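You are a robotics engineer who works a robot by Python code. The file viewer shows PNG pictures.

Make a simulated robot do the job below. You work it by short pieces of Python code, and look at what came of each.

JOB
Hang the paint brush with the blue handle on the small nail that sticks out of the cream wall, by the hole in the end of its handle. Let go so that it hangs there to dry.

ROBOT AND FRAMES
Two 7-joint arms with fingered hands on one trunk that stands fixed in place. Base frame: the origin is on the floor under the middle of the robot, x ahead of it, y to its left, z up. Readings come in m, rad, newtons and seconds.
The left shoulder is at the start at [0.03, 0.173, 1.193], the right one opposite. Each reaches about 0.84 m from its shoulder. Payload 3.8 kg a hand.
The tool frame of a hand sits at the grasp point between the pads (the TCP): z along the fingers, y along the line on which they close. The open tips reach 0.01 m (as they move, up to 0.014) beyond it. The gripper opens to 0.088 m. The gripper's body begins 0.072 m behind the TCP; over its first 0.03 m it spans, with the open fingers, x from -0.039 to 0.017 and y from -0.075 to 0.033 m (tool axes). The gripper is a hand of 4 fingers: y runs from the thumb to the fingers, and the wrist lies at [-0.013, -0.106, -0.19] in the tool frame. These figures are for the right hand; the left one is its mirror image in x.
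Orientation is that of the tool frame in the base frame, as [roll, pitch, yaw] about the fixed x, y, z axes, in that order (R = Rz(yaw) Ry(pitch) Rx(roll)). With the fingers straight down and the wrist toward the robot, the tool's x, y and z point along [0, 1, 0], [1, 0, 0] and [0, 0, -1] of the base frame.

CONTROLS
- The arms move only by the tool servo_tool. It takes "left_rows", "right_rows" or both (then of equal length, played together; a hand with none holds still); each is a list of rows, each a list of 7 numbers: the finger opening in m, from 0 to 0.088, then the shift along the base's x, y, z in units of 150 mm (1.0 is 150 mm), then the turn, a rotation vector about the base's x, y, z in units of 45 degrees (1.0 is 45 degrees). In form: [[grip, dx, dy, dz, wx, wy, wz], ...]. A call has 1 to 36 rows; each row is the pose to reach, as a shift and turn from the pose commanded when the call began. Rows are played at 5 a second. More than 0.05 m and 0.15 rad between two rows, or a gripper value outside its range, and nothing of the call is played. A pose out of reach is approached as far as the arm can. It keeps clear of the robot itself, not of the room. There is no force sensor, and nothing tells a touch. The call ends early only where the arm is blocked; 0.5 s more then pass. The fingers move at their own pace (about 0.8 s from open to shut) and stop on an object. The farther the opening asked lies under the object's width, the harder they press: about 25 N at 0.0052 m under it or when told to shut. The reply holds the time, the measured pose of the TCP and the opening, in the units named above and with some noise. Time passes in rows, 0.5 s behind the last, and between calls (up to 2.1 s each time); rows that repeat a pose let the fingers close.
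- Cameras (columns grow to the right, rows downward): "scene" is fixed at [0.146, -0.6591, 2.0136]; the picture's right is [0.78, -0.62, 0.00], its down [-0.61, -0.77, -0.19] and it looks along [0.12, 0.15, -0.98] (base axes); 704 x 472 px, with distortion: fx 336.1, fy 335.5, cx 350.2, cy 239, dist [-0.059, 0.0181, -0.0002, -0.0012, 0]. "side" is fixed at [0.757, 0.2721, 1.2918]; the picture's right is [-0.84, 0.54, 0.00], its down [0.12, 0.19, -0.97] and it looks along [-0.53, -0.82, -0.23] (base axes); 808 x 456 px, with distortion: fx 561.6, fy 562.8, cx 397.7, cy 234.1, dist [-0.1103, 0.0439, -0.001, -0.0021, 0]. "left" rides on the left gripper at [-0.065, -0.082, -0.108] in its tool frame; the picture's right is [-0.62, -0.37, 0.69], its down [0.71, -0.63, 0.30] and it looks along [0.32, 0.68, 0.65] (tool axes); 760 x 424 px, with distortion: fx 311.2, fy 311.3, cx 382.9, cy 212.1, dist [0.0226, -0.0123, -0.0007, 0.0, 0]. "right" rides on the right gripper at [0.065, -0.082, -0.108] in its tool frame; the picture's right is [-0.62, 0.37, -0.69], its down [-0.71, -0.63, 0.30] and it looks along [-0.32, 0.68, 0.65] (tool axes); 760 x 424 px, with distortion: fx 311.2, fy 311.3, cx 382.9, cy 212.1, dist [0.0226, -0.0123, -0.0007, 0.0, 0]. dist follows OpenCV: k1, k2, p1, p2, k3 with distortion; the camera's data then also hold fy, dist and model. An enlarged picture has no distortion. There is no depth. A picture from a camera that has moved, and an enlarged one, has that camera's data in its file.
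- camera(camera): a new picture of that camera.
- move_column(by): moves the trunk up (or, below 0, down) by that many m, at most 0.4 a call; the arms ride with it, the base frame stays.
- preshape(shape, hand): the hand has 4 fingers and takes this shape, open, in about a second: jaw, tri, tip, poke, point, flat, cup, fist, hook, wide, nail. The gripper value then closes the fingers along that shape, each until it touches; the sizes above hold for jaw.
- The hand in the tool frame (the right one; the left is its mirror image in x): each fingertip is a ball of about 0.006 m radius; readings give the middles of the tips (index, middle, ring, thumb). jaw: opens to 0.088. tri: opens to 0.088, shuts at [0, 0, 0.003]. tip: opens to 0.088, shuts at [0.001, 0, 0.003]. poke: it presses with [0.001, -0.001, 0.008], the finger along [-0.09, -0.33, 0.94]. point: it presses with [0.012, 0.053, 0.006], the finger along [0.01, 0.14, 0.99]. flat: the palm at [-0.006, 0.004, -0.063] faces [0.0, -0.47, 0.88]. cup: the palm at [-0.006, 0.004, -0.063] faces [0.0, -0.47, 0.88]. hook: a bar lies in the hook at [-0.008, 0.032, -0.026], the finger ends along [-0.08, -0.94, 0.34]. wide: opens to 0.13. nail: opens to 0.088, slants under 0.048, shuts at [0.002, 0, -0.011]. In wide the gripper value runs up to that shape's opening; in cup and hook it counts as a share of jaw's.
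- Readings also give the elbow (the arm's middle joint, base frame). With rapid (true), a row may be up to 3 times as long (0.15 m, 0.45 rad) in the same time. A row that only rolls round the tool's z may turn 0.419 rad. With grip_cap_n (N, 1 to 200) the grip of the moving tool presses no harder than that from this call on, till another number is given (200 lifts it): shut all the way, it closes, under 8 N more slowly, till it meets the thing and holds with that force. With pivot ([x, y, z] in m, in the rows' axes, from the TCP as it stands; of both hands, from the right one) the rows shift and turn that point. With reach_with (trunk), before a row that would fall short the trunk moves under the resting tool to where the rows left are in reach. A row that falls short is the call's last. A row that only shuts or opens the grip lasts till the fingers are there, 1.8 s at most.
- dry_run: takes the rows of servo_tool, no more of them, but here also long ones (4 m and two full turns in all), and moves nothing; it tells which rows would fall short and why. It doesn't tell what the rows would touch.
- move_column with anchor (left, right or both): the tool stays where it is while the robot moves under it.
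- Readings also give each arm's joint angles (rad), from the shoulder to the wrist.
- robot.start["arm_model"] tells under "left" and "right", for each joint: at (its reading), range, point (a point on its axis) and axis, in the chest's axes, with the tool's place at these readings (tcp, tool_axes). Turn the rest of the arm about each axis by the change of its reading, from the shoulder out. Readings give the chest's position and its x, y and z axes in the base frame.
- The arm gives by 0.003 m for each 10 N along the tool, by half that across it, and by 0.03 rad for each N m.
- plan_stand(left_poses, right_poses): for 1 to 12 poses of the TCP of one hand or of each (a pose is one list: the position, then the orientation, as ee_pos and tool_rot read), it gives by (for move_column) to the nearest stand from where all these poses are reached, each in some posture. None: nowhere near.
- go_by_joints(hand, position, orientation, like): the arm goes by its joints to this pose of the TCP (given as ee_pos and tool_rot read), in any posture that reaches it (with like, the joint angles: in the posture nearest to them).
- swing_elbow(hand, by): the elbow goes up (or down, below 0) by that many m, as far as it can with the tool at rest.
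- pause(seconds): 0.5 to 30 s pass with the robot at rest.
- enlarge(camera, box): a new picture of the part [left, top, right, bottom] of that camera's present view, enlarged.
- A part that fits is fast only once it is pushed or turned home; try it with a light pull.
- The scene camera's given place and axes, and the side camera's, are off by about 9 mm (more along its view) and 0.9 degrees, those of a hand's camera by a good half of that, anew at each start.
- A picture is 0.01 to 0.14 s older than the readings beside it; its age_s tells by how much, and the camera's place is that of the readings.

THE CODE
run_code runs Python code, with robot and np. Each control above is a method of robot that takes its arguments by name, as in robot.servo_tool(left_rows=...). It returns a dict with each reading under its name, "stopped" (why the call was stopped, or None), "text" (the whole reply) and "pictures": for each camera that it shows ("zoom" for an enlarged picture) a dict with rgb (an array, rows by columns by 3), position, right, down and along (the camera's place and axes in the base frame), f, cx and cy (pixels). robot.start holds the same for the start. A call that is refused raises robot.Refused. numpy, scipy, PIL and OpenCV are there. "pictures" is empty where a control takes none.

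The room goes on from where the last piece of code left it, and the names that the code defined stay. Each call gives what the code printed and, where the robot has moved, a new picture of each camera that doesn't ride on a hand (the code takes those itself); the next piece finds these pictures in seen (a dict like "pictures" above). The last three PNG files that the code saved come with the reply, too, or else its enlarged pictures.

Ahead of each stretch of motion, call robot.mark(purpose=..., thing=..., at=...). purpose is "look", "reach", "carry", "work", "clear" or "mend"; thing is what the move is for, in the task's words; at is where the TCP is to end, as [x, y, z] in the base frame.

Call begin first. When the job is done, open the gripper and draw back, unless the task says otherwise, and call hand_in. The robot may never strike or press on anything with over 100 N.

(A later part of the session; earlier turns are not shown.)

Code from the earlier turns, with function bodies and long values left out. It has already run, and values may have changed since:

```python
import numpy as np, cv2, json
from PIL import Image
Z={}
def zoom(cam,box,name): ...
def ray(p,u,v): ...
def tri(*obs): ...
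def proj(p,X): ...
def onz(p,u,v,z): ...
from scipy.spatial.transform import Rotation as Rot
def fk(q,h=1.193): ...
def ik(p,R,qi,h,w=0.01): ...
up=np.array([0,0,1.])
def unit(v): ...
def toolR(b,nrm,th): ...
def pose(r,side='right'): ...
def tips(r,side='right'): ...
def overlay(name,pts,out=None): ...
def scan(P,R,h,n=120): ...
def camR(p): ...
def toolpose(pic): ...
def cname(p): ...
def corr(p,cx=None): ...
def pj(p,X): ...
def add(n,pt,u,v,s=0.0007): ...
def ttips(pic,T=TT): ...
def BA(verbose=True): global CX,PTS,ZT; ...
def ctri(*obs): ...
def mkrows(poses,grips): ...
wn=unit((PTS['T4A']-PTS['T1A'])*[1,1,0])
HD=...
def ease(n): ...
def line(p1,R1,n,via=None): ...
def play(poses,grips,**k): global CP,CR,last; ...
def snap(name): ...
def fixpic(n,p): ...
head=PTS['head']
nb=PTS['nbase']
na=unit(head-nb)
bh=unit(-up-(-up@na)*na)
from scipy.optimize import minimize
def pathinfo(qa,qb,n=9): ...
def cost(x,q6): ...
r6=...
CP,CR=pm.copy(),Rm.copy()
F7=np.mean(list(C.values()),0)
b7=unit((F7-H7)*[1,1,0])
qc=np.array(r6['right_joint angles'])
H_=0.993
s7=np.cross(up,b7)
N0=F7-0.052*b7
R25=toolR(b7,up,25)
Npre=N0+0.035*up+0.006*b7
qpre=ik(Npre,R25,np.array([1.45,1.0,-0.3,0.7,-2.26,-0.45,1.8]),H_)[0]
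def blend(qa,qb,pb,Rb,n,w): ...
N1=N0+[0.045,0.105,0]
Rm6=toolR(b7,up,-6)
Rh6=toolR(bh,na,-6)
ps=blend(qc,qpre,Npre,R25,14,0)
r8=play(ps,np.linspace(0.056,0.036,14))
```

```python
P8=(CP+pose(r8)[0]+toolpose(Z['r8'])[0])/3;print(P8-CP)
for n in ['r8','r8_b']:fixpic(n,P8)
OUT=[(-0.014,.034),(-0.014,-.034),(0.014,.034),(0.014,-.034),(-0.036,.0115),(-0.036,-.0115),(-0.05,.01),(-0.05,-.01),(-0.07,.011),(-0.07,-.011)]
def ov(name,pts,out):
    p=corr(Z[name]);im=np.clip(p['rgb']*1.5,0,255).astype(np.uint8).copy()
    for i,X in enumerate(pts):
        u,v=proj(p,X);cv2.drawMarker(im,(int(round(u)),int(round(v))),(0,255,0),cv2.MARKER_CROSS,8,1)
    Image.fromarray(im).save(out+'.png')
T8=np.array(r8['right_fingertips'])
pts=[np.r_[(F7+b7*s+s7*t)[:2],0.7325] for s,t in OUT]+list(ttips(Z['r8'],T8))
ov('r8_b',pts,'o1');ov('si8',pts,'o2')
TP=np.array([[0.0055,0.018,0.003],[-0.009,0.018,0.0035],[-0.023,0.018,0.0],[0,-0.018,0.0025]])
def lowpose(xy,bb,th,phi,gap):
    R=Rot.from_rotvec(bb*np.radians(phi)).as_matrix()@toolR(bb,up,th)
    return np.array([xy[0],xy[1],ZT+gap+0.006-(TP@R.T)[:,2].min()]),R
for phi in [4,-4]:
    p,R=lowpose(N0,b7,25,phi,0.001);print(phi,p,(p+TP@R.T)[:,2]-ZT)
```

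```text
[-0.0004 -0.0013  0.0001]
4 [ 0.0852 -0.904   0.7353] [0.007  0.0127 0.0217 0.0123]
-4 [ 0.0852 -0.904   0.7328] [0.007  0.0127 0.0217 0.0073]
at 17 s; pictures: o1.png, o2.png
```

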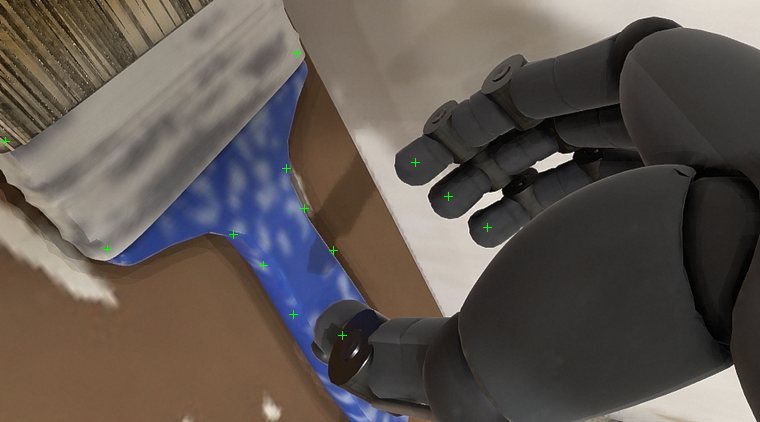

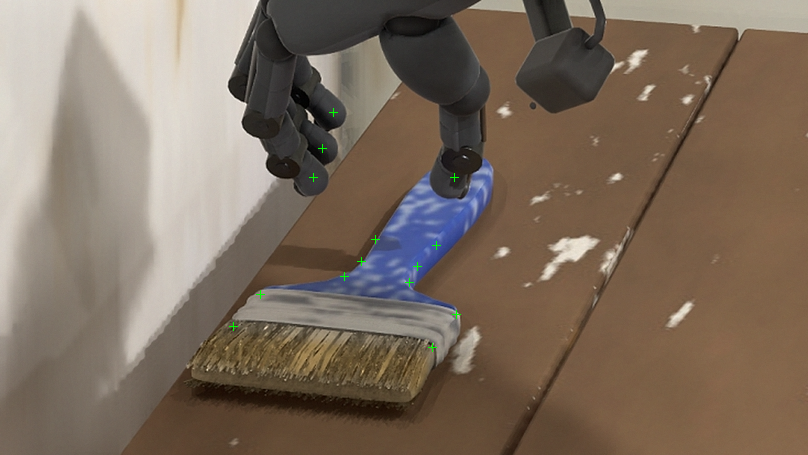

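```python
pA,RA=lowpose(N0,b7,25,-4,0.0012)
ps=line(pA,RA,4);gs=[0.036,0.036,0.034,0.028]
dv=0.125*np.array([np.cos(np.radians(52)),np.sin(np.radians(52)),0])
for s in ease(12):
    bb=Rot.from_rotvec(up*np.radians(3*s)).apply(b7)
    ps.append(lowpose(N0+dv*s,bb,25-31*s,-4*(1-s),0.0012));gs.append(0.0245)
b9=bb
d=robot.dry_run(right_rows=mkrows(ps,gs));print(d['text'])
assert 'every row' in d['text']
robot.mark(purpose='mend',thing='paint brush with the blue handle',at=[float(x) for x in ps[-1][0]])
r9=play(ps,gs)
print(r9['right_fingertips'],tips(r9))
snap('r9')
zoom('side',[325,305,400,365],'si9')
zoom('right',[240,150,460,380],'r9_b')
```

```text
every row is in reach
right fingertips at the last pose, as now bent (base frame): [[0.183, -0.818, 0.731], [0.173, -0.828, 0.73], [0.164, -0.839, 0.731], [0.145, -0.789, 0.732]]
stopped None t 21.0 pos [ 0.1612 -0.8071  0.7329] err [-0.0009 -0.0016 -0.0007] rot err [-0.0016  0.0008  0.0047] grip 0.0248 q [1.595, 0.908, 0.187, 0.916, 0.593, 0.651, -1.194]
[[0.0032, 0.0178, 0.0026], [-0.0089, 0.0175, 0.0033], [-0.0236, 0.0179, -0.0001], [0.0002, -0.0198, 0.0029]] [[ 0.1765 -0.8169  0.7307]
 [ 0.168  -0.8253  0.7287]
 [ 0.1579 -0.8364  0.7306]
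 [ 0.1472 -0.7931  0.73  ]]
si9 {'position': array([0.757 , 0.2721, 1.2918]), 'right': array([-0.8403,  0.5421,  0.    ]), 'down': array([ 0.1246,  0.1931, -0.9732]), 'along': array([-0.5276, -0.8178, -0.2298]), 'f': 4202.0, 'cx': 668.7, 'cy': -530.3, 'age_s': 0.142, 'rgb': (455, 808, 3)}
r9_b {'position': array([ 0.1391, -0.7118,  0.8467]), 'right': array([-0.2098, -0.7512,  0.6258]), 'down': array([-0.9247, -0.0555, -0.3767]), 'along': array([ 0.3177, -0.6577, -0.683 ]), 'f': 572.6, 'cx': 439.9, 'cy': 114.0, 'age_s': 0.131, 'rgb': (422, 760, 3)}
at 21 s; pictures: scene, side, r9.png, si9.png, r9_b.png
```

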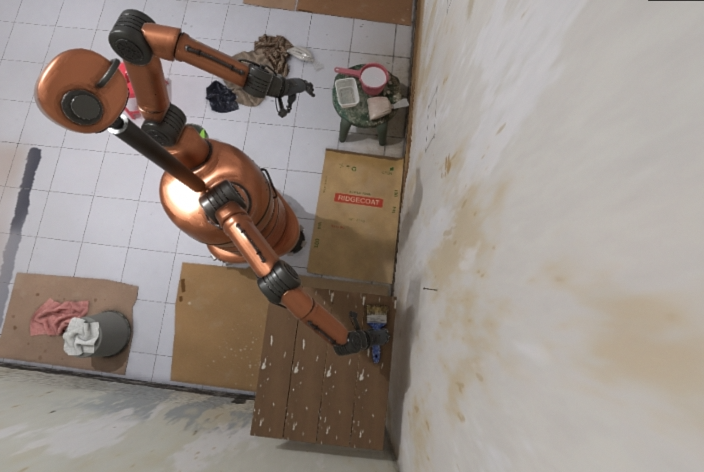

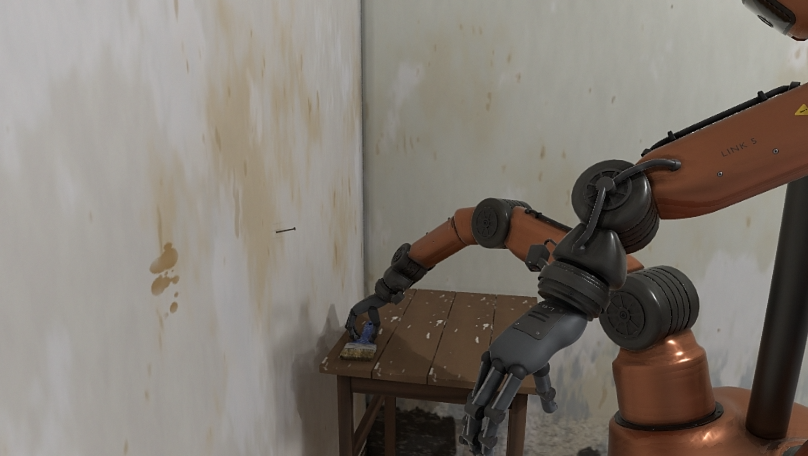

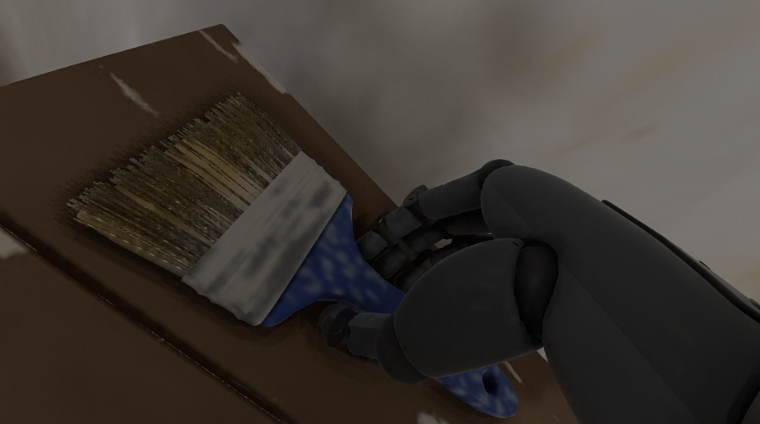

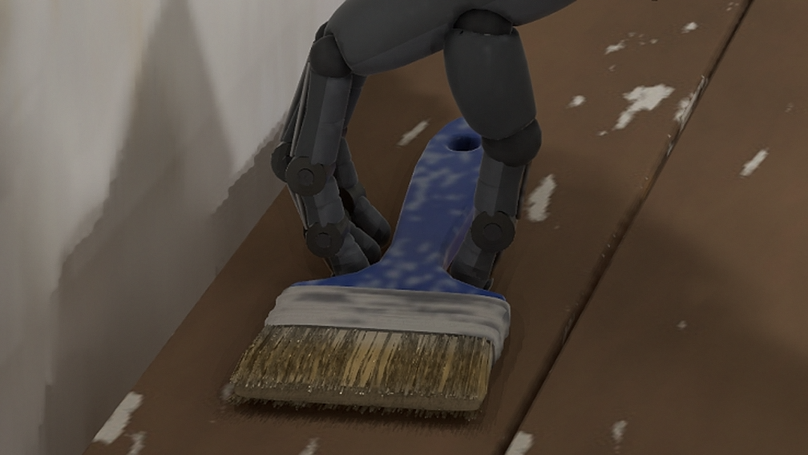

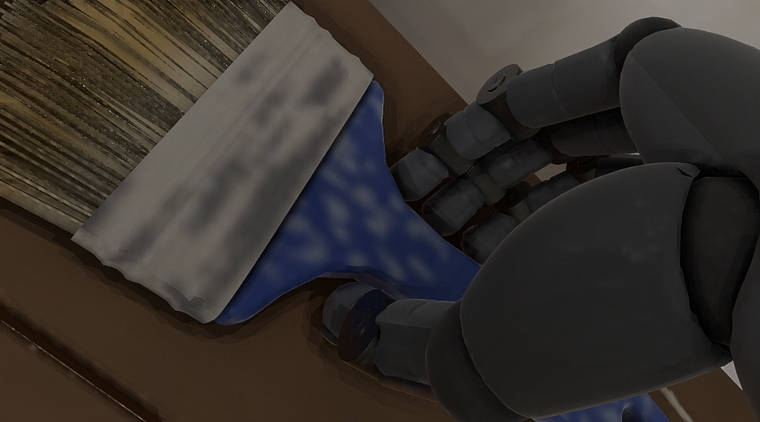

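```python
P9=(CP+pose(r9)[0]+toolpose(Z['r9'])[0])/3;print(P9-CP)
for n in ['r9','r9_b']:fixpic(n,P9)
zoom('scene',[340,298,415,372],'sc9')
H9,e=ctri(('si9',463,143),('r9',490,383));print(H9,e)
C={}
for n,c,d in [('wb',(287,288),(374,80)),('rb',(505,300),(216,321)),('wf',(268,324),(291,1)),('rf',(490,340),(85,238))]:
    C[n],e=ctri(('si9',*c),('r9_b',*d));print(n,C[n],e)
    C[n]=onz(corr(Z['r9_b']),*d,0.732)
    print('   ',C[n])
```

```text
[-0.0005 -0.0012 -0.0005]
sc9 {'position': array([ 0.146 , -0.6591,  2.0136]), 'right': array([ 0.7821, -0.6232,  0.    ]), 'down': array([-0.612 , -0.768 , -0.1887]), 'along': array([ 0.1176,  0.1476, -0.982 ]), 'f': 2105.3, 'cx': 178.2, 'cy': -370.9, 'age_s': 0.119, 'rgb': (474, 704, 3)}
[ 0.1026 -0.8759  0.7343] [0.0, 0.0]
wb [ 0.2047 -0.8087  0.7331] [0.0002, 0.0002]
    [ 0.2054 -0.8097  0.732 ]
rb [ 0.1521 -0.7632  0.7333] [0.0008, 0.0008]
    [ 0.1516 -0.7632  0.732 ]
wf [ 0.2231 -0.7865  0.7347] [0.0005, 0.0005]
    [ 0.2255 -0.7885  0.732 ]
rf [ 0.1694 -0.743   0.7324] [0.0008, 0.0008]
    [ 0.1688 -0.7426  0.732 ]
at 21 s; pictures: sc9.png
```

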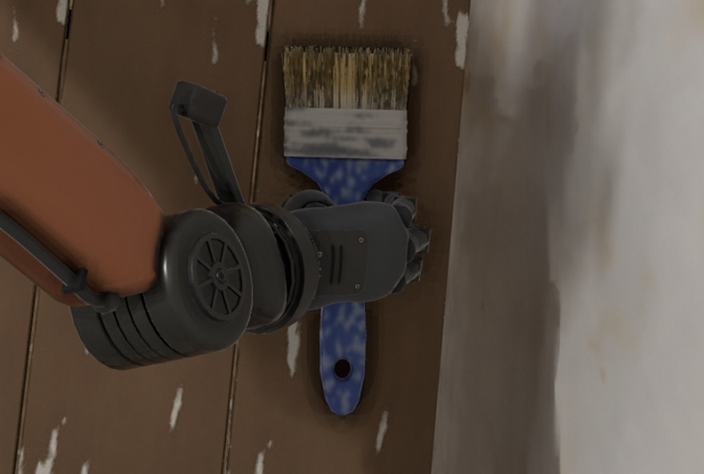

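```python
H9,e=ctri(('si9',463,143),('r9',490,383),('sc9',343,368));print(H9,e)
for n,a,c,d in [('wb',(406,159),(287,288),(374,80)),('rb',(285,156),(505,300),(216,321)),('wf',(407,110),(268,324),(291,1)),('rf',(285,108),(490,340),(85,238))]:
    C[n],e=ctri(('sc9',*a),('si9',*c),('r9_b',*d));print(n,C[n],e)
F9=np.mean(list(C.values()),0);bq=unit((F9-H9)*[1,1,0]);sq=np.cross(up,bq);print(F9,bq,np.degrees(np.arctan2(bq[1],bq[0])),np.degrees(np.arctan2(b9[1],b9[0])))
T9=ttips(Z['r9'],np.array(r9['right_fingertips']))
print('tips s,t,h',np.c_[(T9-F9)@bq,(T9-F9)@sq,T9[:,2]-ZT]);print('tcp',(P9-F9)@bq,(P9-F9)@sq)
G9=F9-0.047*bq;pG,RG9=lowpose(G9,bq,-6,0,-0.0003);print(pG,pG-CP)
Ht=(H9-pG)@RG9;print(Ht)
Rh6=toolR(bh,na,-6);Pp=head+0.04*na-Rh6@Ht
sv=CP.copy(),CR.copy()
lift=pG+np.array([-0.005,0.005,0.04])
CP,CR=lift,RG9;carry=line(Pp,Rh6,18,via=np.array([0.17,-0.73,0.92]));CP,CR=sv
q=np.array(r9['right_joint angles']);BRt=(np.array([F9+bq*s+sq*t for s,t in [(-0.158,0),(-0.132,0),(0,.035),(0,-.035),(.05,.037),(.05,-.037)]])-[0,0,0.008]-pG)@RG9
HD2=np.array([[0.005,0.02,0.008],[-0.023,0.02,0.008],[0,-0.02,0.008],[0.085,-0.09,-0.11],[-0.03,0.05,-0.03],[0.02,0.05,-0.03]])
for p,R in [(pG,RG9),(lift,RG9)]+carry:
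    q=ik(p,R,q,H_)[0];A=p+np.r_[BRt,HD2]@R.T
    print(p.round(3),q.round(2),((A-nb)@wn).min().round(3),(A[:,2].min()-ZT).round(3),np.linalg.norm(A-head,axis=1).min().round(3))
wv=unit(na*[1,1,0]);Rv=toolR(-up,wv,-6)
print(robot.dry_run(right_rows=mkrows([(pG,RG9),(lift,RG9)]+carry+[(Pp-0.065*na,Rh6),(head-0.025*na-Rv@Ht,Rv)],0.02))['text'])
```

```text
[ 0.1029 -0.8753  0.7346] [0.0001, 0.0001, 0.0001]
wb [ 0.2053 -0.8083  0.7333] [0.001, 0.0005, 0.0007]
rb [ 0.1521 -0.7627  0.7336] [0.0005, 0.001, 0.0006]
wf [ 0.2237 -0.7866  0.7346] [0.001, 0.0009, 0.0004]
rf [ 0.1694 -0.742   0.7329] [0.0011, 0.0011, 0.0009]
[ 0.1876 -0.7749  0.7336] [ 0.6451  0.7641 -0.    ] 49.827795696711945 46.07850999026502
tips s,t,h [[-0.0387 -0.0186  0.0089]
 [-0.0506 -0.0175  0.0069]
 [-0.0656 -0.017   0.0088]
 [-0.0393  0.0191  0.0082]]
tcp -0.04103892252679425 -0.0005754927964587452
[ 0.1573 -0.8108  0.7321] [-0.0048 -0.0054 -0.0015]
[-0.0836 -0.     -0.0113]
[ 0.157 -0.811  0.732] [ 1.6   0.97  0.18  0.8   0.57  0.75 -1.21] 0.085 -0.0 0.281
[ 0.152 -0.806  0.772] [ 1.61  0.86  0.18  0.89  0.57  0.76 -1.2 ] 0.092 0.04 0.262
[ 0.154 -0.801  0.782] [ 1.64  0.81  0.23  0.98  0.59  0.72 -1.3 ] 0.094 0.048 0.262
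[ 0.155 -0.795  0.793] [ 1.69  0.75  0.29  1.08  0.62  0.67 -1.41] 0.097 0.054 0.249
[ 0.158 -0.789  0.806] [ 1.74  0.7   0.37  1.17  0.66  0.62 -1.55] 0.1 0.061 0.234
[ 0.162 -0.782  0.82 ] [ 1.81  0.66  0.46  1.26  0.7   0.58 -1.7 ] 0.104 0.067 0.218
[ 0.167 -0.774  0.835] [ 1.89  0.62  0.56  1.34  0.75  0.54 -1.87] 0.107 0.074 0.203
[ 0.173 -0.767  0.85 ] [ 1.97  0.6   0.68  1.41  0.8   0.52 -2.05] 0.111 0.08 0.189
[ 0.18  -0.76   0.865] [ 2.06  0.58  0.79  1.47  0.85  0.5  -2.22] 0.108 0.086 0.172
[ 0.188 -0.754  0.879] [ 2.14  0.58  0.9   1.52  0.88  0.5  -2.39] 0.102 0.092 0.153
[ 0.198 -0.748  0.893] [ 2.2   0.59  1.    1.56  0.9   0.5  -2.54] 0.097 0.098 0.135
[ 0.209 -0.742  0.905] [ 2.23  0.6   1.05  1.58  0.94  0.52 -2.7 ] 0.092 0.104 0.12
[ 0.22  -0.738  0.917] [ 2.23  0.59  1.05  1.59  1.    0.57 -2.86] 0.087 0.11 0.109
[ 0.232 -0.734  0.926] [ 2.23  0.59  1.07  1.59  1.01  0.6  -2.98] 0.083 0.115 0.101
[ 0.245 -0.731  0.935] [ 2.23  0.64  1.14  1.55  0.88  0.62 -2.98] 0.079 0.12 0.087
[ 0.257 -0.729  0.942] [ 2.23  0.7   1.22  1.52  0.74  0.61 -2.98] 0.075 0.125 0.068
[ 0.27  -0.727  0.948] [ 2.23  0.77  1.31  1.5   0.6   0.6  -2.98] 0.072 0.13 0.053
[ 0.281 -0.726  0.953] [ 2.23  0.84  1.39  1.5   0.47  0.59 -2.98] 0.069 0.135 0.042
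[ 0.291 -0.725  0.957] [ 2.22  0.89  1.45  1.48  0.36  0.59 -2.98] 0.067 0.138 0.034
[ 0.299 -0.725  0.959] [ 2.2   0.92  1.47  1.46  0.29  0.61 -2.98] 0.064 0.142 0.031
every row is in reach
right fingertips at the last pose, as now bent (base frame): [[0.372, -0.772, 0.938], [0.373, -0.773, 0.951], [0.372, -0.772, 0.965], [0.347, -0.799, 0.942]]
at 21 s; pictures: scene, side
```

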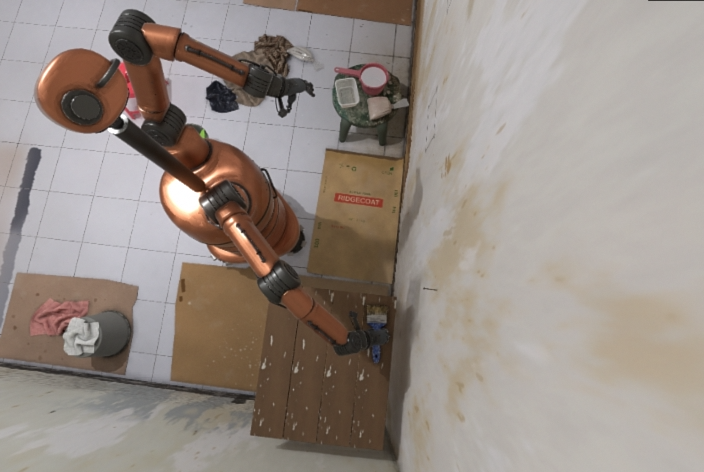

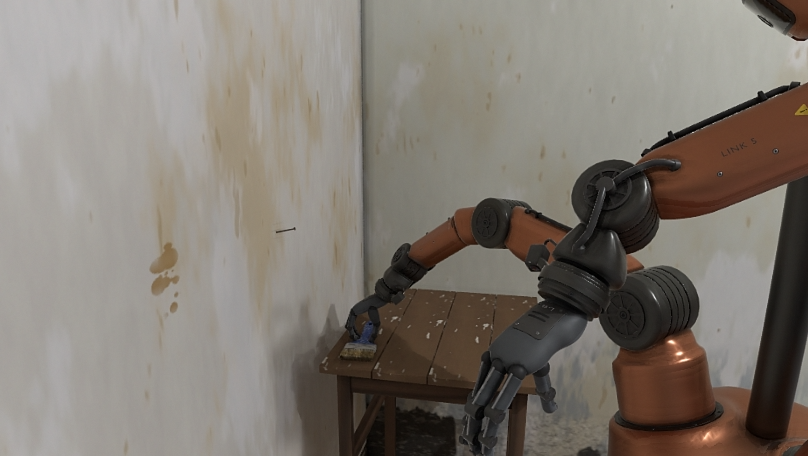

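```python
pG2=pG+np.array([0.0005,0.0008,-0.0005])
robot.mark(purpose='mend',thing='paint brush with the blue handle',at=[float(x) for x in pG2])
ps=line(pG2,RG9,2)+[(pG2,RG9)]*3
GR=0.011
r10=play(ps,[0.0245,0.0245,GR,GR,GR])
print(r10['right_fingertips'],tips(r10))
snap('r10')
zoom('side',[325,305,400,365],'si10')
zoom('right',[240,150,460,380],'r10_b')
```

```text
stopped None t 22.7 pos [ 0.1564 -0.8111  0.7307] err [-0.0014 -0.0011 -0.0009] rot err [-0.0021 -0.0029  0.001 ] grip 0.0194 q [1.6, 0.96, 0.188, 0.808, 0.571, 0.744, -1.218]
[[0.0048, 0.0165, 0.0031], [-0.0093, 0.0144, 0.0019], [-0.0231, 0.014, -0.0002], [0.0012, -0.0142, 0.0021]] [[ 0.1723 -0.8178  0.7282]
 [ 0.1616 -0.8273  0.7279]
 [ 0.1523 -0.8377  0.7285]
 [ 0.1465 -0.8009  0.7287]]
si10 {'position': array([0.757 , 0.2721, 1.2918]), 'right': array([-0.8403,  0.5421,  0.    ]), 'down': array([ 0.1246,  0.1931, -0.9732]), 'along': array([-0.5276, -0.8178, -0.2298]), 'f': 4202.0, 'cx': 668.7, 'cy': -530.3, 'age_s': 0.122, 'rgb': (455, 808, 3)}
r10_b {'position': array([ 0.1299, -0.717 ,  0.8456]), 'right': array([-0.1624, -0.7624,  0.6264]), 'down': array([-0.919 , -0.1143, -0.3775]), 'along': array([ 0.3594, -0.6369, -0.682 ]), 'f': 572.6, 'cx': 439.9, 'cy': 114.0, 'age_s': 0.111, 'rgb': (422, 760, 3)}
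at 23 s; pictures: scene, side, r10.png, si10.png, r10_b.png
```

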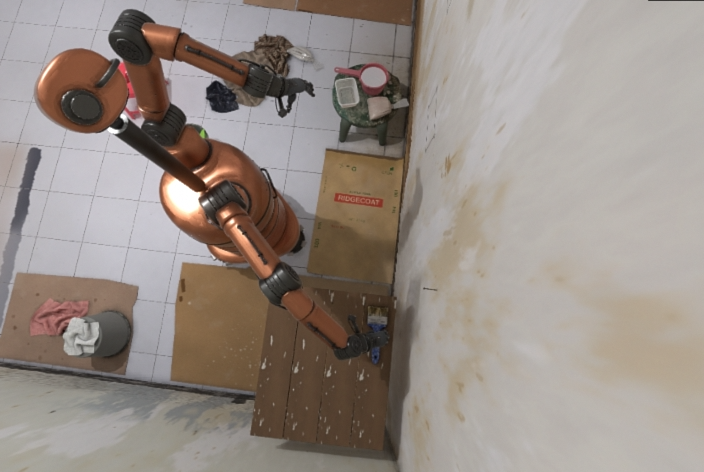

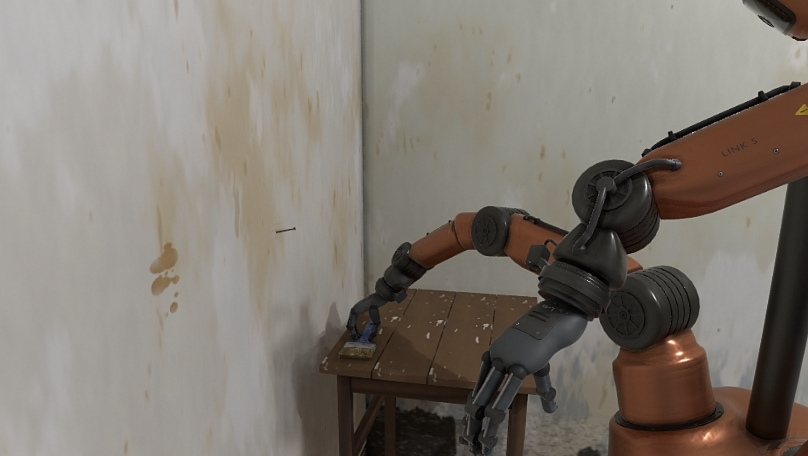

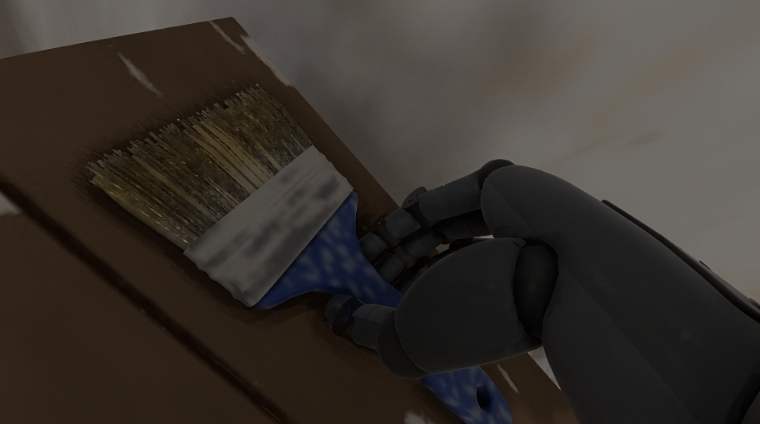

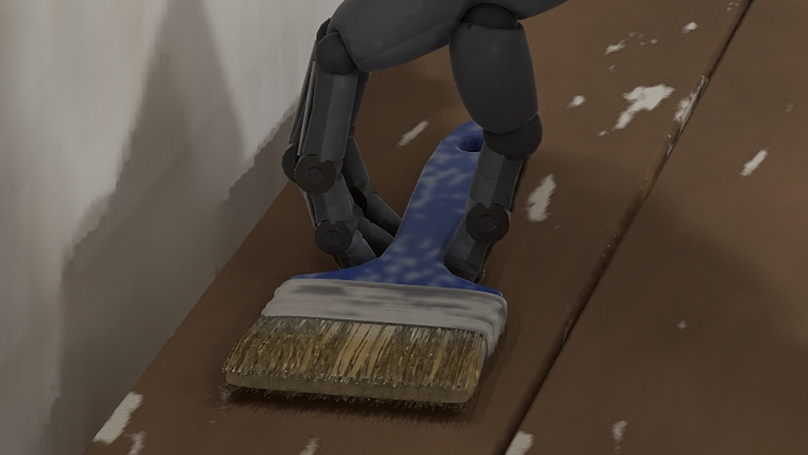

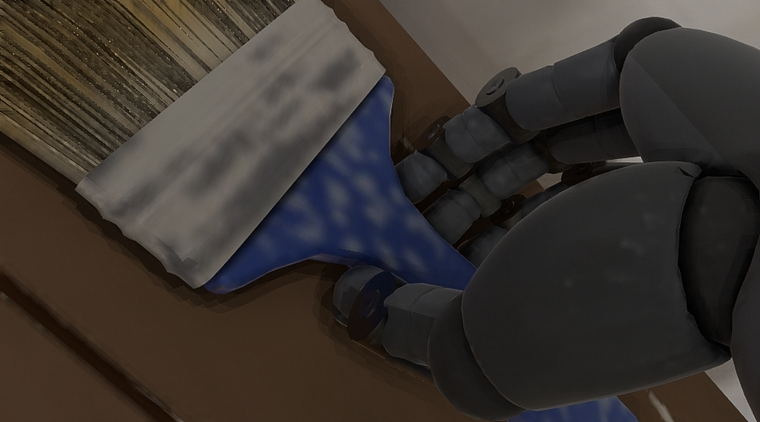

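```python
lift=CP+np.array([-0.002,0.004,0.035])
robot.mark(purpose='carry',thing='paint brush with the blue handle',at=[float(x) for x in lift])
r11=play(line(lift,RG9,4),GR)
print(r11['right_fingertips'])
snap('r11')
zoom('right',[240,150,460,380],'r11_b')
def shift(a,c,boxes):
    A=cv2.cvtColor(Z[a]['rgb'],cv2.COLOR_RGB2GRAY);B=cv2.cvtColor(Z[c]['rgb'],cv2.COLOR_RGB2GRAY)
    for x0,y0,x1,y1 in boxes:
        m=25;X0,Y0=max(x0-m,0),max(y0-m,0);res=cv2.matchTemplate(B[Y0:y1+m,X0:x1+m],A[y0:y1,x0:x1],cv2.TM_CCOEFF_NORMED);_,v,_,l=cv2.minMaxLoc(res)
        print((x0,y0),l[0]+X0-x0,l[1]+Y0-y0,round(v,2))
shift('r10_b','r11_b',[(130,120,230,220),(280,30,350,110),(300,170,380,240)])
shift('r10','r11',[(120,140,180,190),(450,380,495,415)])
zoom('side',[325,290,400,350],'si11')
```

```text
stopped None t 24.1 pos [ 0.155  -0.8069  0.7678] err [-0.0008 -0.0009  0.0012] rot err [-0.0014 -0.0022  0.0011] grip 0.018 q [1.609, 0.866, 0.187, 0.883, 0.571, 0.757, -1.201]
[[0.0058, 0.0168, 0.003], [-0.0092, 0.0122, 0.0025], [-0.0231, 0.014, -0.0002], [0.0012, -0.0142, 0.0021]]
r11_b {'position': array([ 0.1269, -0.7145,  0.8807]), 'right': array([-0.1622, -0.7627,  0.6261]), 'down': array([-0.9193, -0.1138, -0.3767]), 'along': array([ 0.3585, -0.6367, -0.6827]), 'f': 572.6, 'cx': 439.9, 'cy': 114.0, 'age_s': 0.142, 'rgb': (422, 760, 3)}
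(130, 120) -6 -1 0.98
(280, 30) -5 0 0.99
(300, 170) -4 -2 0.98
(120, 140) -3 0 0.65
(450, 380) 2 0 0.95
si11 {'position': array([0.757 , 0.2721, 1.2918]), 'right': array([-0.8403,  0.5421,  0.    ]), 'down': array([ 0.1246,  0.1931, -0.9732]), 'along': array([-0.5276, -0.8178, -0.2298]), 'f': 4220.3, 'cx': 669.5, 'cy': -419.7, 'age_s': 0.119, 'rgb': (455, 808, 3)}
at 24 s; pictures: scene, side, r11.png, r11_b.png, si11.png
```

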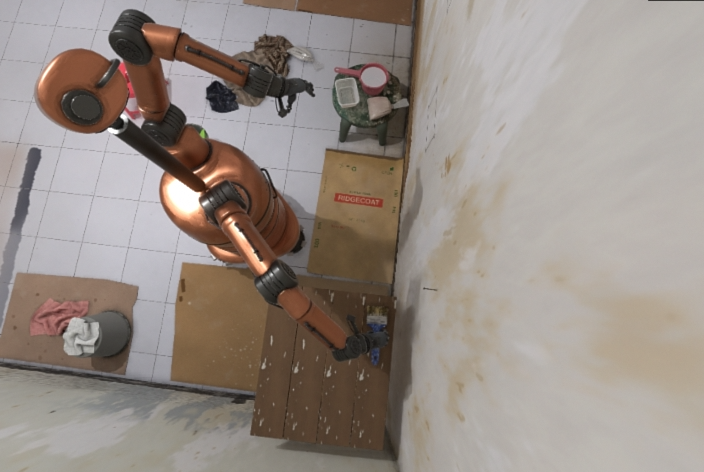

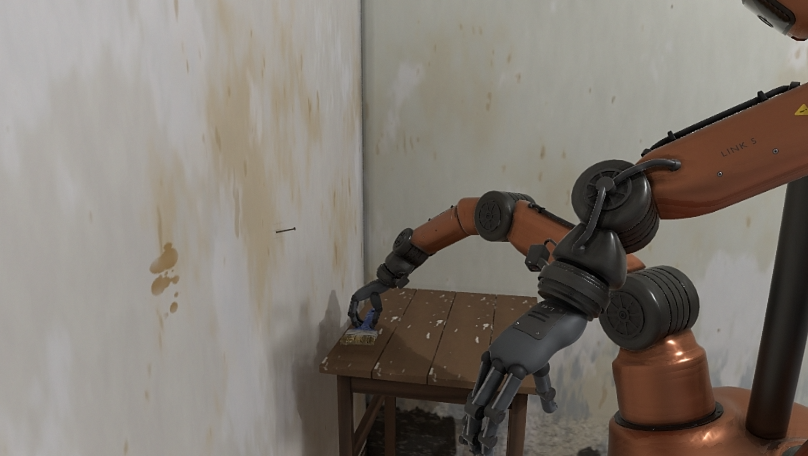

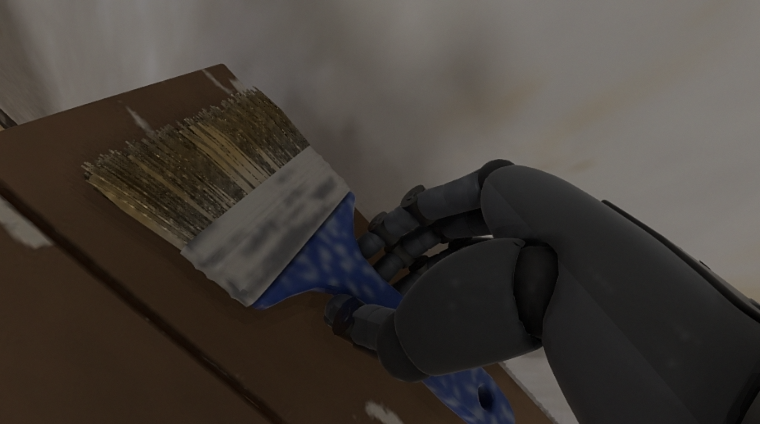

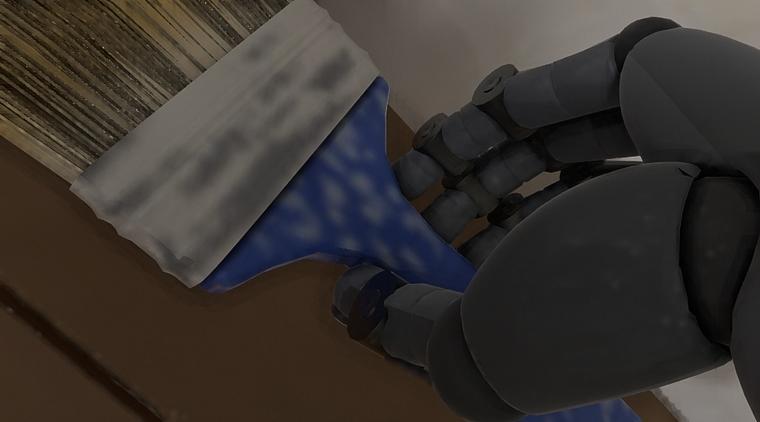

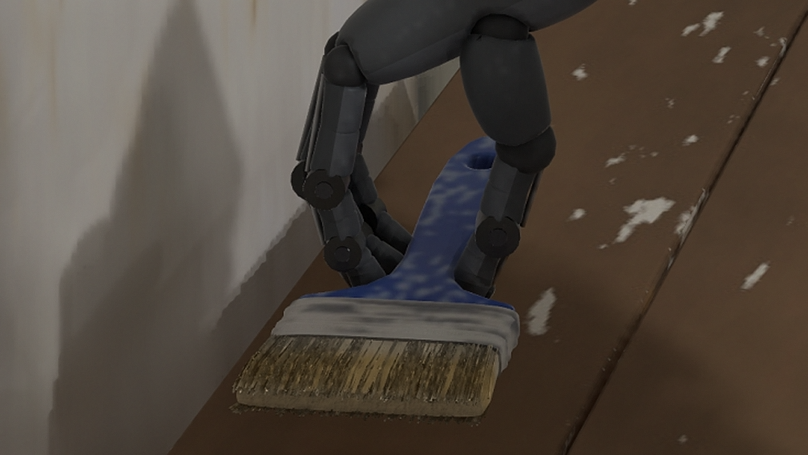

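```python
r12=robot.pause(seconds=1.5);print(r12['time_s'],r12['right_fingertips'],r12['right_grip_width'])
snap('r12')
zoom('right',[240,150,460,380],'r12_b')
shift('r11_b','r12_b',[(130,120,230,220),(280,30,350,110),(300,170,380,240)])
shift('r11','r12',[(120,140,180,190),(450,380,495,415)])
zoom('scene',[340,298,415,372],'sc12')
```

```text
25.6 [[0.0041, 0.0162, 0.003], [-0.0092, 0.0122, 0.0025], [-0.0226, 0.0134, -0.0008], [-0.0002, -0.0157, 0.0021]] 0.0166
r12_b {'position': array([ 0.127 , -0.7146,  0.8808]), 'right': array([-0.1621, -0.7627,  0.6261]), 'down': array([-0.9193, -0.1139, -0.3766]), 'along': array([ 0.3585, -0.6367, -0.6827]), 'f': 572.6, 'cx': 439.9, 'cy': 114.0, 'age_s': 0.139, 'rgb': (422, 760, 3)}
(130, 120) 0 2 0.99
(280, 30) 0 2 0.99
(300, 170) 0 2 0.99
(120, 140) 4 4 0.68
(450, 380) 1 2 0.98
sc12 {'position': array([ 0.146 , -0.6591,  2.0136]), 'right': array([ 0.7821, -0.6232,  0.    ]), 'down': array([-0.612 , -0.768 , -0.1887]), 'along': array([ 0.1176,  0.1476, -0.982 ]), 'f': 2105.3, 'cx': 178.2, 'cy': -370.9, 'age_s': 0.127, 'rgb': (474, 704, 3)}
at 26 s; pictures: scene, side, r12.png, r12_b.png, sc12.png
```

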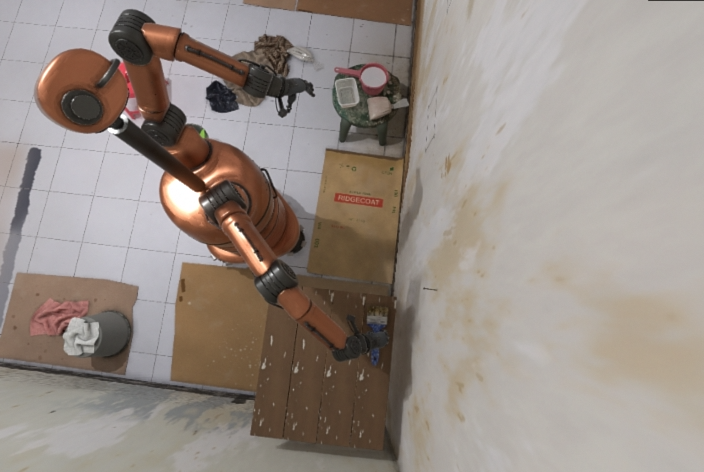

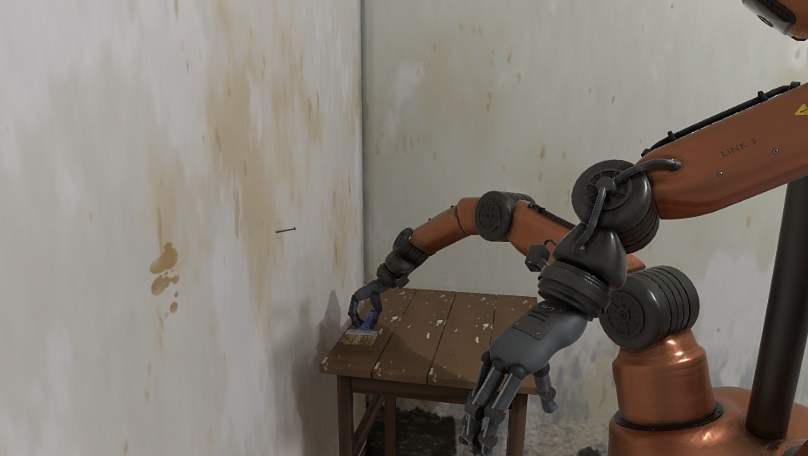

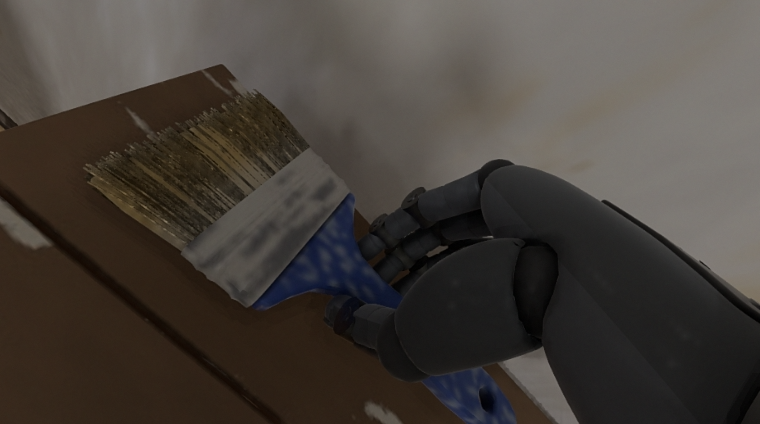

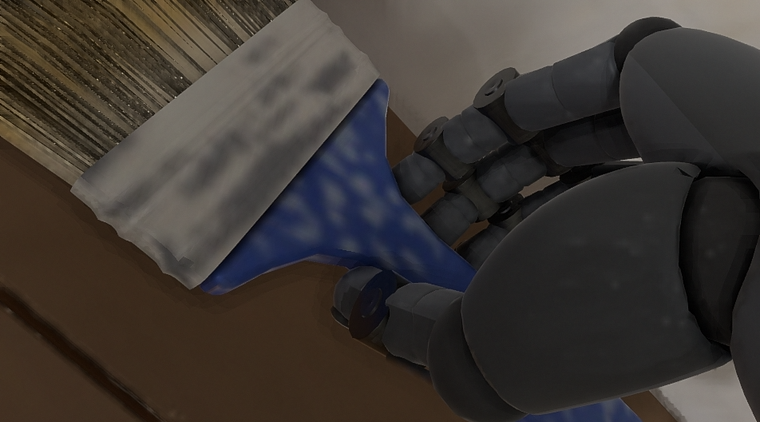

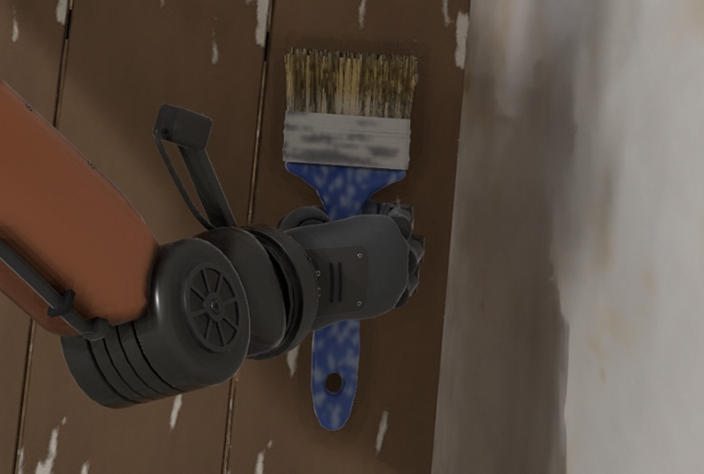

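```python
zoom('side',[325,290,400,350],'si12')
P12=(CP+pose(r12)[0]+pose(r11)[0]+toolpose(Z['r12'])[0])/4;R12=toolpose(Z['r12'])[1]
for n in ['r12','r12_b']:fixpic(n,P12)
H12,e=ctri(('si12',478,161),('r12',487,399),('sc12',334,382));print(H12,e)
for n,a,c,d in [('wb',(408,170),(298,298),(379,78)),('rb',(283,161),(514,309),(198,288)),('wf',(411,119),(272,333),(303,0)),('rf',(285,112),(500,346),(84,184))]:
    C[n],e=ctri(('sc12',*a),('si12',*c),('r12_b',*d));print(n,C[n],e)
F12=np.mean(list(C.values()),0)
bt=unit((F12-H12-[0,0,0.0])@R12);st_=unit((C['rb']+C['rf']-C['wb']-C['wf'])@R12);nt=unit(np.cross(bt,st_));st_=np.cross(nt,bt)
Ht=(H12-P12)@R12;print('Ht',Ht,'bt',bt,'nt',nt,'world n',R12@nt,'b',R12@bt)
BT=np.c_[bt,st_,nt]
def hangR(n,roll=0):
    d=unit(-up-(-up@n)*n);d=Rot.from_rotvec(n*np.radians(roll)).apply(d);return np.c_[d,np.cross(n,d),n]@BT.T
Rh=hangR(na);Pp=head+0.035*na-Rh@Ht
ql=np.array(r12['right_joint angles'])
qh=ik(Pp,Rh,np.array([1.70,0.60,0.30,1.63,-1.5,-1.0,-0.8]),H_)[0];print(Pp,qh)
BRt=np.array([(F12-P12)@R12+bt*s+st_*t-nt*0.01 for s,t in [(-0.158,0),(-0.132,0),(0,.035),(0,-.035),(.05,.037),(.05,-.037)]])
def simulate(ps,q,show=True):
    out=[]
    for p,R in ps:
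        q=ik(p,R,q,H_)[0];A=p+np.r_[BRt,HD2]@R.T;out.append(q)
        if show:print(p.round(3),q.round(2),'wall',((A-nb)@wn).min().round(3),'tab',(A[:,2].min()-ZT).round(3),'nail',np.linalg.norm(A-head,axis=1).min().round(3))
    return np.array(out)
```

```text
si12 {'position': array([0.757 , 0.2721, 1.2918]), 'right': array([-0.8403,  0.5421,  0.    ]), 'down': array([ 0.1246,  0.1931, -0.9732]), 'along': array([-0.5276, -0.8178, -0.2298]), 'f': 4220.3, 'cx': 669.5, 'cy': -419.7, 'age_s': 0.116, 'rgb': (455, 808, 3)}
[ 0.0961 -0.8729  0.7685] [0.0019, 0.0012, 0.0013]
wb [ 0.2005 -0.8091  0.7663] [0.0012, 0.0009, 0.0004]
rb [ 0.1493 -0.7611  0.768 ] [0.0004, 0.0013, 0.0009]
wf [ 0.2199 -0.7885  0.7665] [0.0013, 0.0008, 0.0008]
rf [ 0.1673 -0.7411  0.7681] [0.0008, 0.0002, 0.0008]
Ht [-0.0879 -0.0029 -0.0103] bt [0.9931 0.0323 0.1127] nt [ 0.1119  0.026  -0.9934] world n [ 0.0239 -0.008   0.9997] b [ 0.669   0.7432 -0.0101]
[ 0.3003 -0.7258  0.9546] [ 1.5866  0.4758  0.2486  1.4207 -1.8175 -1.1009 -0.3897]
at 26 s; pictures: si12.png
```

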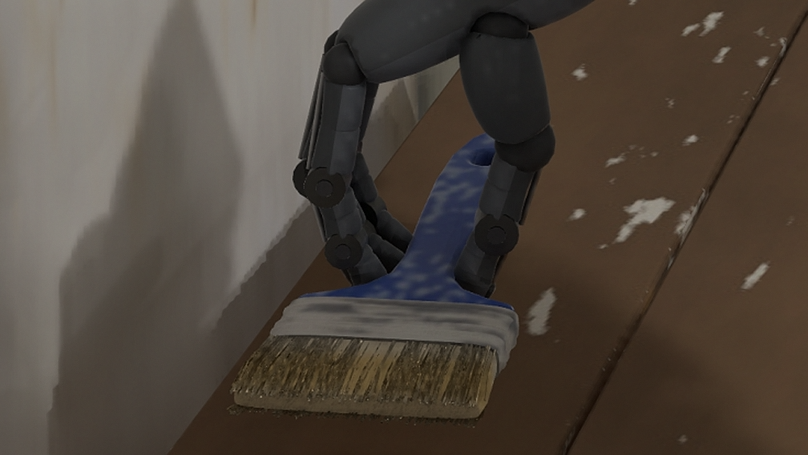

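```python
pa,Ra,_=fk(ql,H_);pb_,Rb_,_=fk(qh,H_)
dRa=Rot.from_matrix(CR@Ra.T).as_rotvec()
def bez(qm,ss):
    out=[]
    for s in ss:
        q=(1-s)**2*ql+2*s*(1-s)*qm+s*s*qh;p,R,_=fk(q,H_)
        out.append((p+(1-s)*(CP-pa)+s*(Pp-pb_),Rot.from_rotvec(dRa*(1-s)).as_matrix()@R))
    return out
def cost2(qm):
    ss=np.linspace(0,1,13);ps=bez(qm,ss)
    L=sum(np.linalg.norm(a[0]-c[0])+0.12*Rot.from_matrix(a[1]@c[1].T).magnitude() for a,c in zip(ps,ps[1:]))
    pen=0
    for s,(p,R) in zip(ss[1:-1],ps[1:-1]):
        A=p+np.r_[BRt,HD2]@R.T
        pen+=max(0,0.075-0.015*s-((A-nb)@wn).min())**2+max(0,0.035+0.06*s-(A[:,2].min()-ZT))**2
    return L+300*pen+0.015*np.sum((qm-(ql+qh)/2)**2)
s=minimize(cost2,(ql+qh)/2,method='BFGS');qm=s.x;print(qm,s.fun)
dense=bez(qm,np.linspace(0,1,200));ds=np.r_[0,np.cumsum([np.hypot(np.linalg.norm(a[0]-c[0])/0.04,Rot.from_matrix(a[1]@c[1].T).magnitude()/0.14) for a,c in zip(dense,dense[1:])])];print(ds[-1])
n=24
carry=bez(qm,np.interp(ease(n)*ds[-1],ds,np.linspace(0,1,200)))
Q=simulate(carry,ql)
print(max(Rot.from_matrix(a[1]@c[1].T).magnitude() for a,c in zip(carry,carry[1:])))
Rv=hangR(unit(na*[1,1,0]))
print(robot.dry_run(right_rows=mkrows(carry+[(Pp-0.06*na,Rh),(head-0.02*na-Rv@Ht,Rv)],GR))['text'])
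```

```text
[ 2.0668 -0.0103  1.0576  2.4721 -0.5554 -0.2599 -0.5939] 0.6308545019677745
17.974588144525807
[ 0.151 -0.796  0.772] [ 1.6   0.8   0.17  1.    0.57  0.69 -1.19] wall 0.099 tab 0.035 nail 0.261
[ 0.149 -0.784  0.779] [ 1.59  0.72  0.16  1.12  0.56  0.62 -1.2 ] wall 0.109 tab 0.038 nail 0.259
[ 0.15  -0.772  0.789] [ 1.58  0.64  0.15  1.25  0.54  0.53 -1.22] wall 0.117 tab 0.042 nail 0.258
[ 0.152 -0.761  0.799] [ 1.56  0.57  0.16  1.36  0.53  0.44 -1.25] wall 0.122 tab 0.045 nail 0.248
[ 0.156 -0.753  0.81 ] [ 1.56  0.51  0.18  1.47  0.52  0.34 -1.3 ] wall 0.124 tab 0.05 nail 0.236
[ 0.162 -0.747  0.822] [ 1.58  0.45  0.24  1.55  0.51  0.24 -1.37] wall 0.124 tab 0.055 nail 0.223
[ 0.17  -0.743  0.834] [ 1.64  0.41  0.35  1.63  0.51  0.14 -1.45] wall 0.123 tab 0.062 nail 0.21
[ 0.18  -0.74   0.847] [ 1.76  0.4   0.52  1.69  0.47  0.04 -1.53] wall 0.119 tab 0.069 nail 0.191
[ 0.191 -0.739  0.861] [ 1.89  0.4   0.71  1.74  0.39 -0.05 -1.56] wall 0.114 tab 0.075 nail 0.17
[ 0.204 -0.738  0.874] [ 2.01  0.42  0.89  1.78  0.28 -0.12 -1.58] wall 0.109 tab 0.083 nail 0.148
[ 0.217 -0.737  0.888] [ 2.11  0.45  1.03  1.81  0.18 -0.18 -1.6 ] wall 0.104 tab 0.091 nail 0.126
[ 0.232 -0.736  0.902] [ 2.19  0.5   1.16  1.83  0.07 -0.21 -1.62] wall 0.099 tab 0.099 nail 0.106
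[ 0.246 -0.734  0.916] [ 2.23  0.54  1.25  1.84 -0.08 -0.23 -1.6 ] wall 0.095 tab 0.109 nail 0.088
[ 0.259 -0.733  0.929] [ 2.23  0.54  1.25  1.84 -0.44 -0.25 -1.31] wall 0.087 tab 0.118 nail 0.074
[ 0.272 -0.731  0.941] [ 2.23  0.54  1.25  1.83 -0.75 -0.28 -1.08] wall 0.079 tab 0.127 nail 0.064
[ 0.283 -0.729  0.952] [ 2.23  0.56  1.25  1.81 -1.03 -0.32 -0.89] wall 0.072 tab 0.136 nail 0.062
[ 0.293 -0.727  0.961] [ 2.23  0.59  1.27  1.77 -1.29 -0.35 -0.73] wall 0.067 tab 0.143 nail 0.055
[ 0.3   -0.726  0.968] [ 2.21  0.59  1.23  1.73 -1.53 -0.42 -0.57] wall 0.063 tab 0.149 nail 0.045
[ 0.304 -0.725  0.971] [ 2.17  0.58  1.16  1.68 -1.7  -0.52 -0.46] wall 0.06 tab 0.152 nail 0.039
[ 0.307 -0.724  0.972] [ 2.13  0.58  1.1   1.63 -1.84 -0.61 -0.39] wall 0.059 tab 0.153 nail 0.035
[ 0.306 -0.724  0.969] [ 2.09  0.59  1.05  1.57 -1.96 -0.68 -0.34] wall 0.058 tab 0.151 nail 0.032
[ 0.305 -0.725  0.965] [ 2.05  0.6   1.    1.51 -2.06 -0.75 -0.3 ] wall 0.058 tab 0.148 nail 0.029
[ 0.303 -0.725  0.96 ] [ 2.02  0.61  0.95  1.46 -2.14 -0.81 -0.27] wall 0.058 tab 0.144 nail 0.026
[ 0.3   -0.726  0.955] [ 2.    0.62  0.92  1.42 -2.2  -0.85 -0.25] wall 0.059 tab 0.14 nail 0.025
0.1115309654052496
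every row is in reach
right fingertips at the last pose, as now bent (base frame): [[0.366, -0.768, 0.933], [0.365, -0.772, 0.947], [0.364, -0.77, 0.961], [0.344, -0.791, 0.939]]
at 26 s; pictures: scene, side
```

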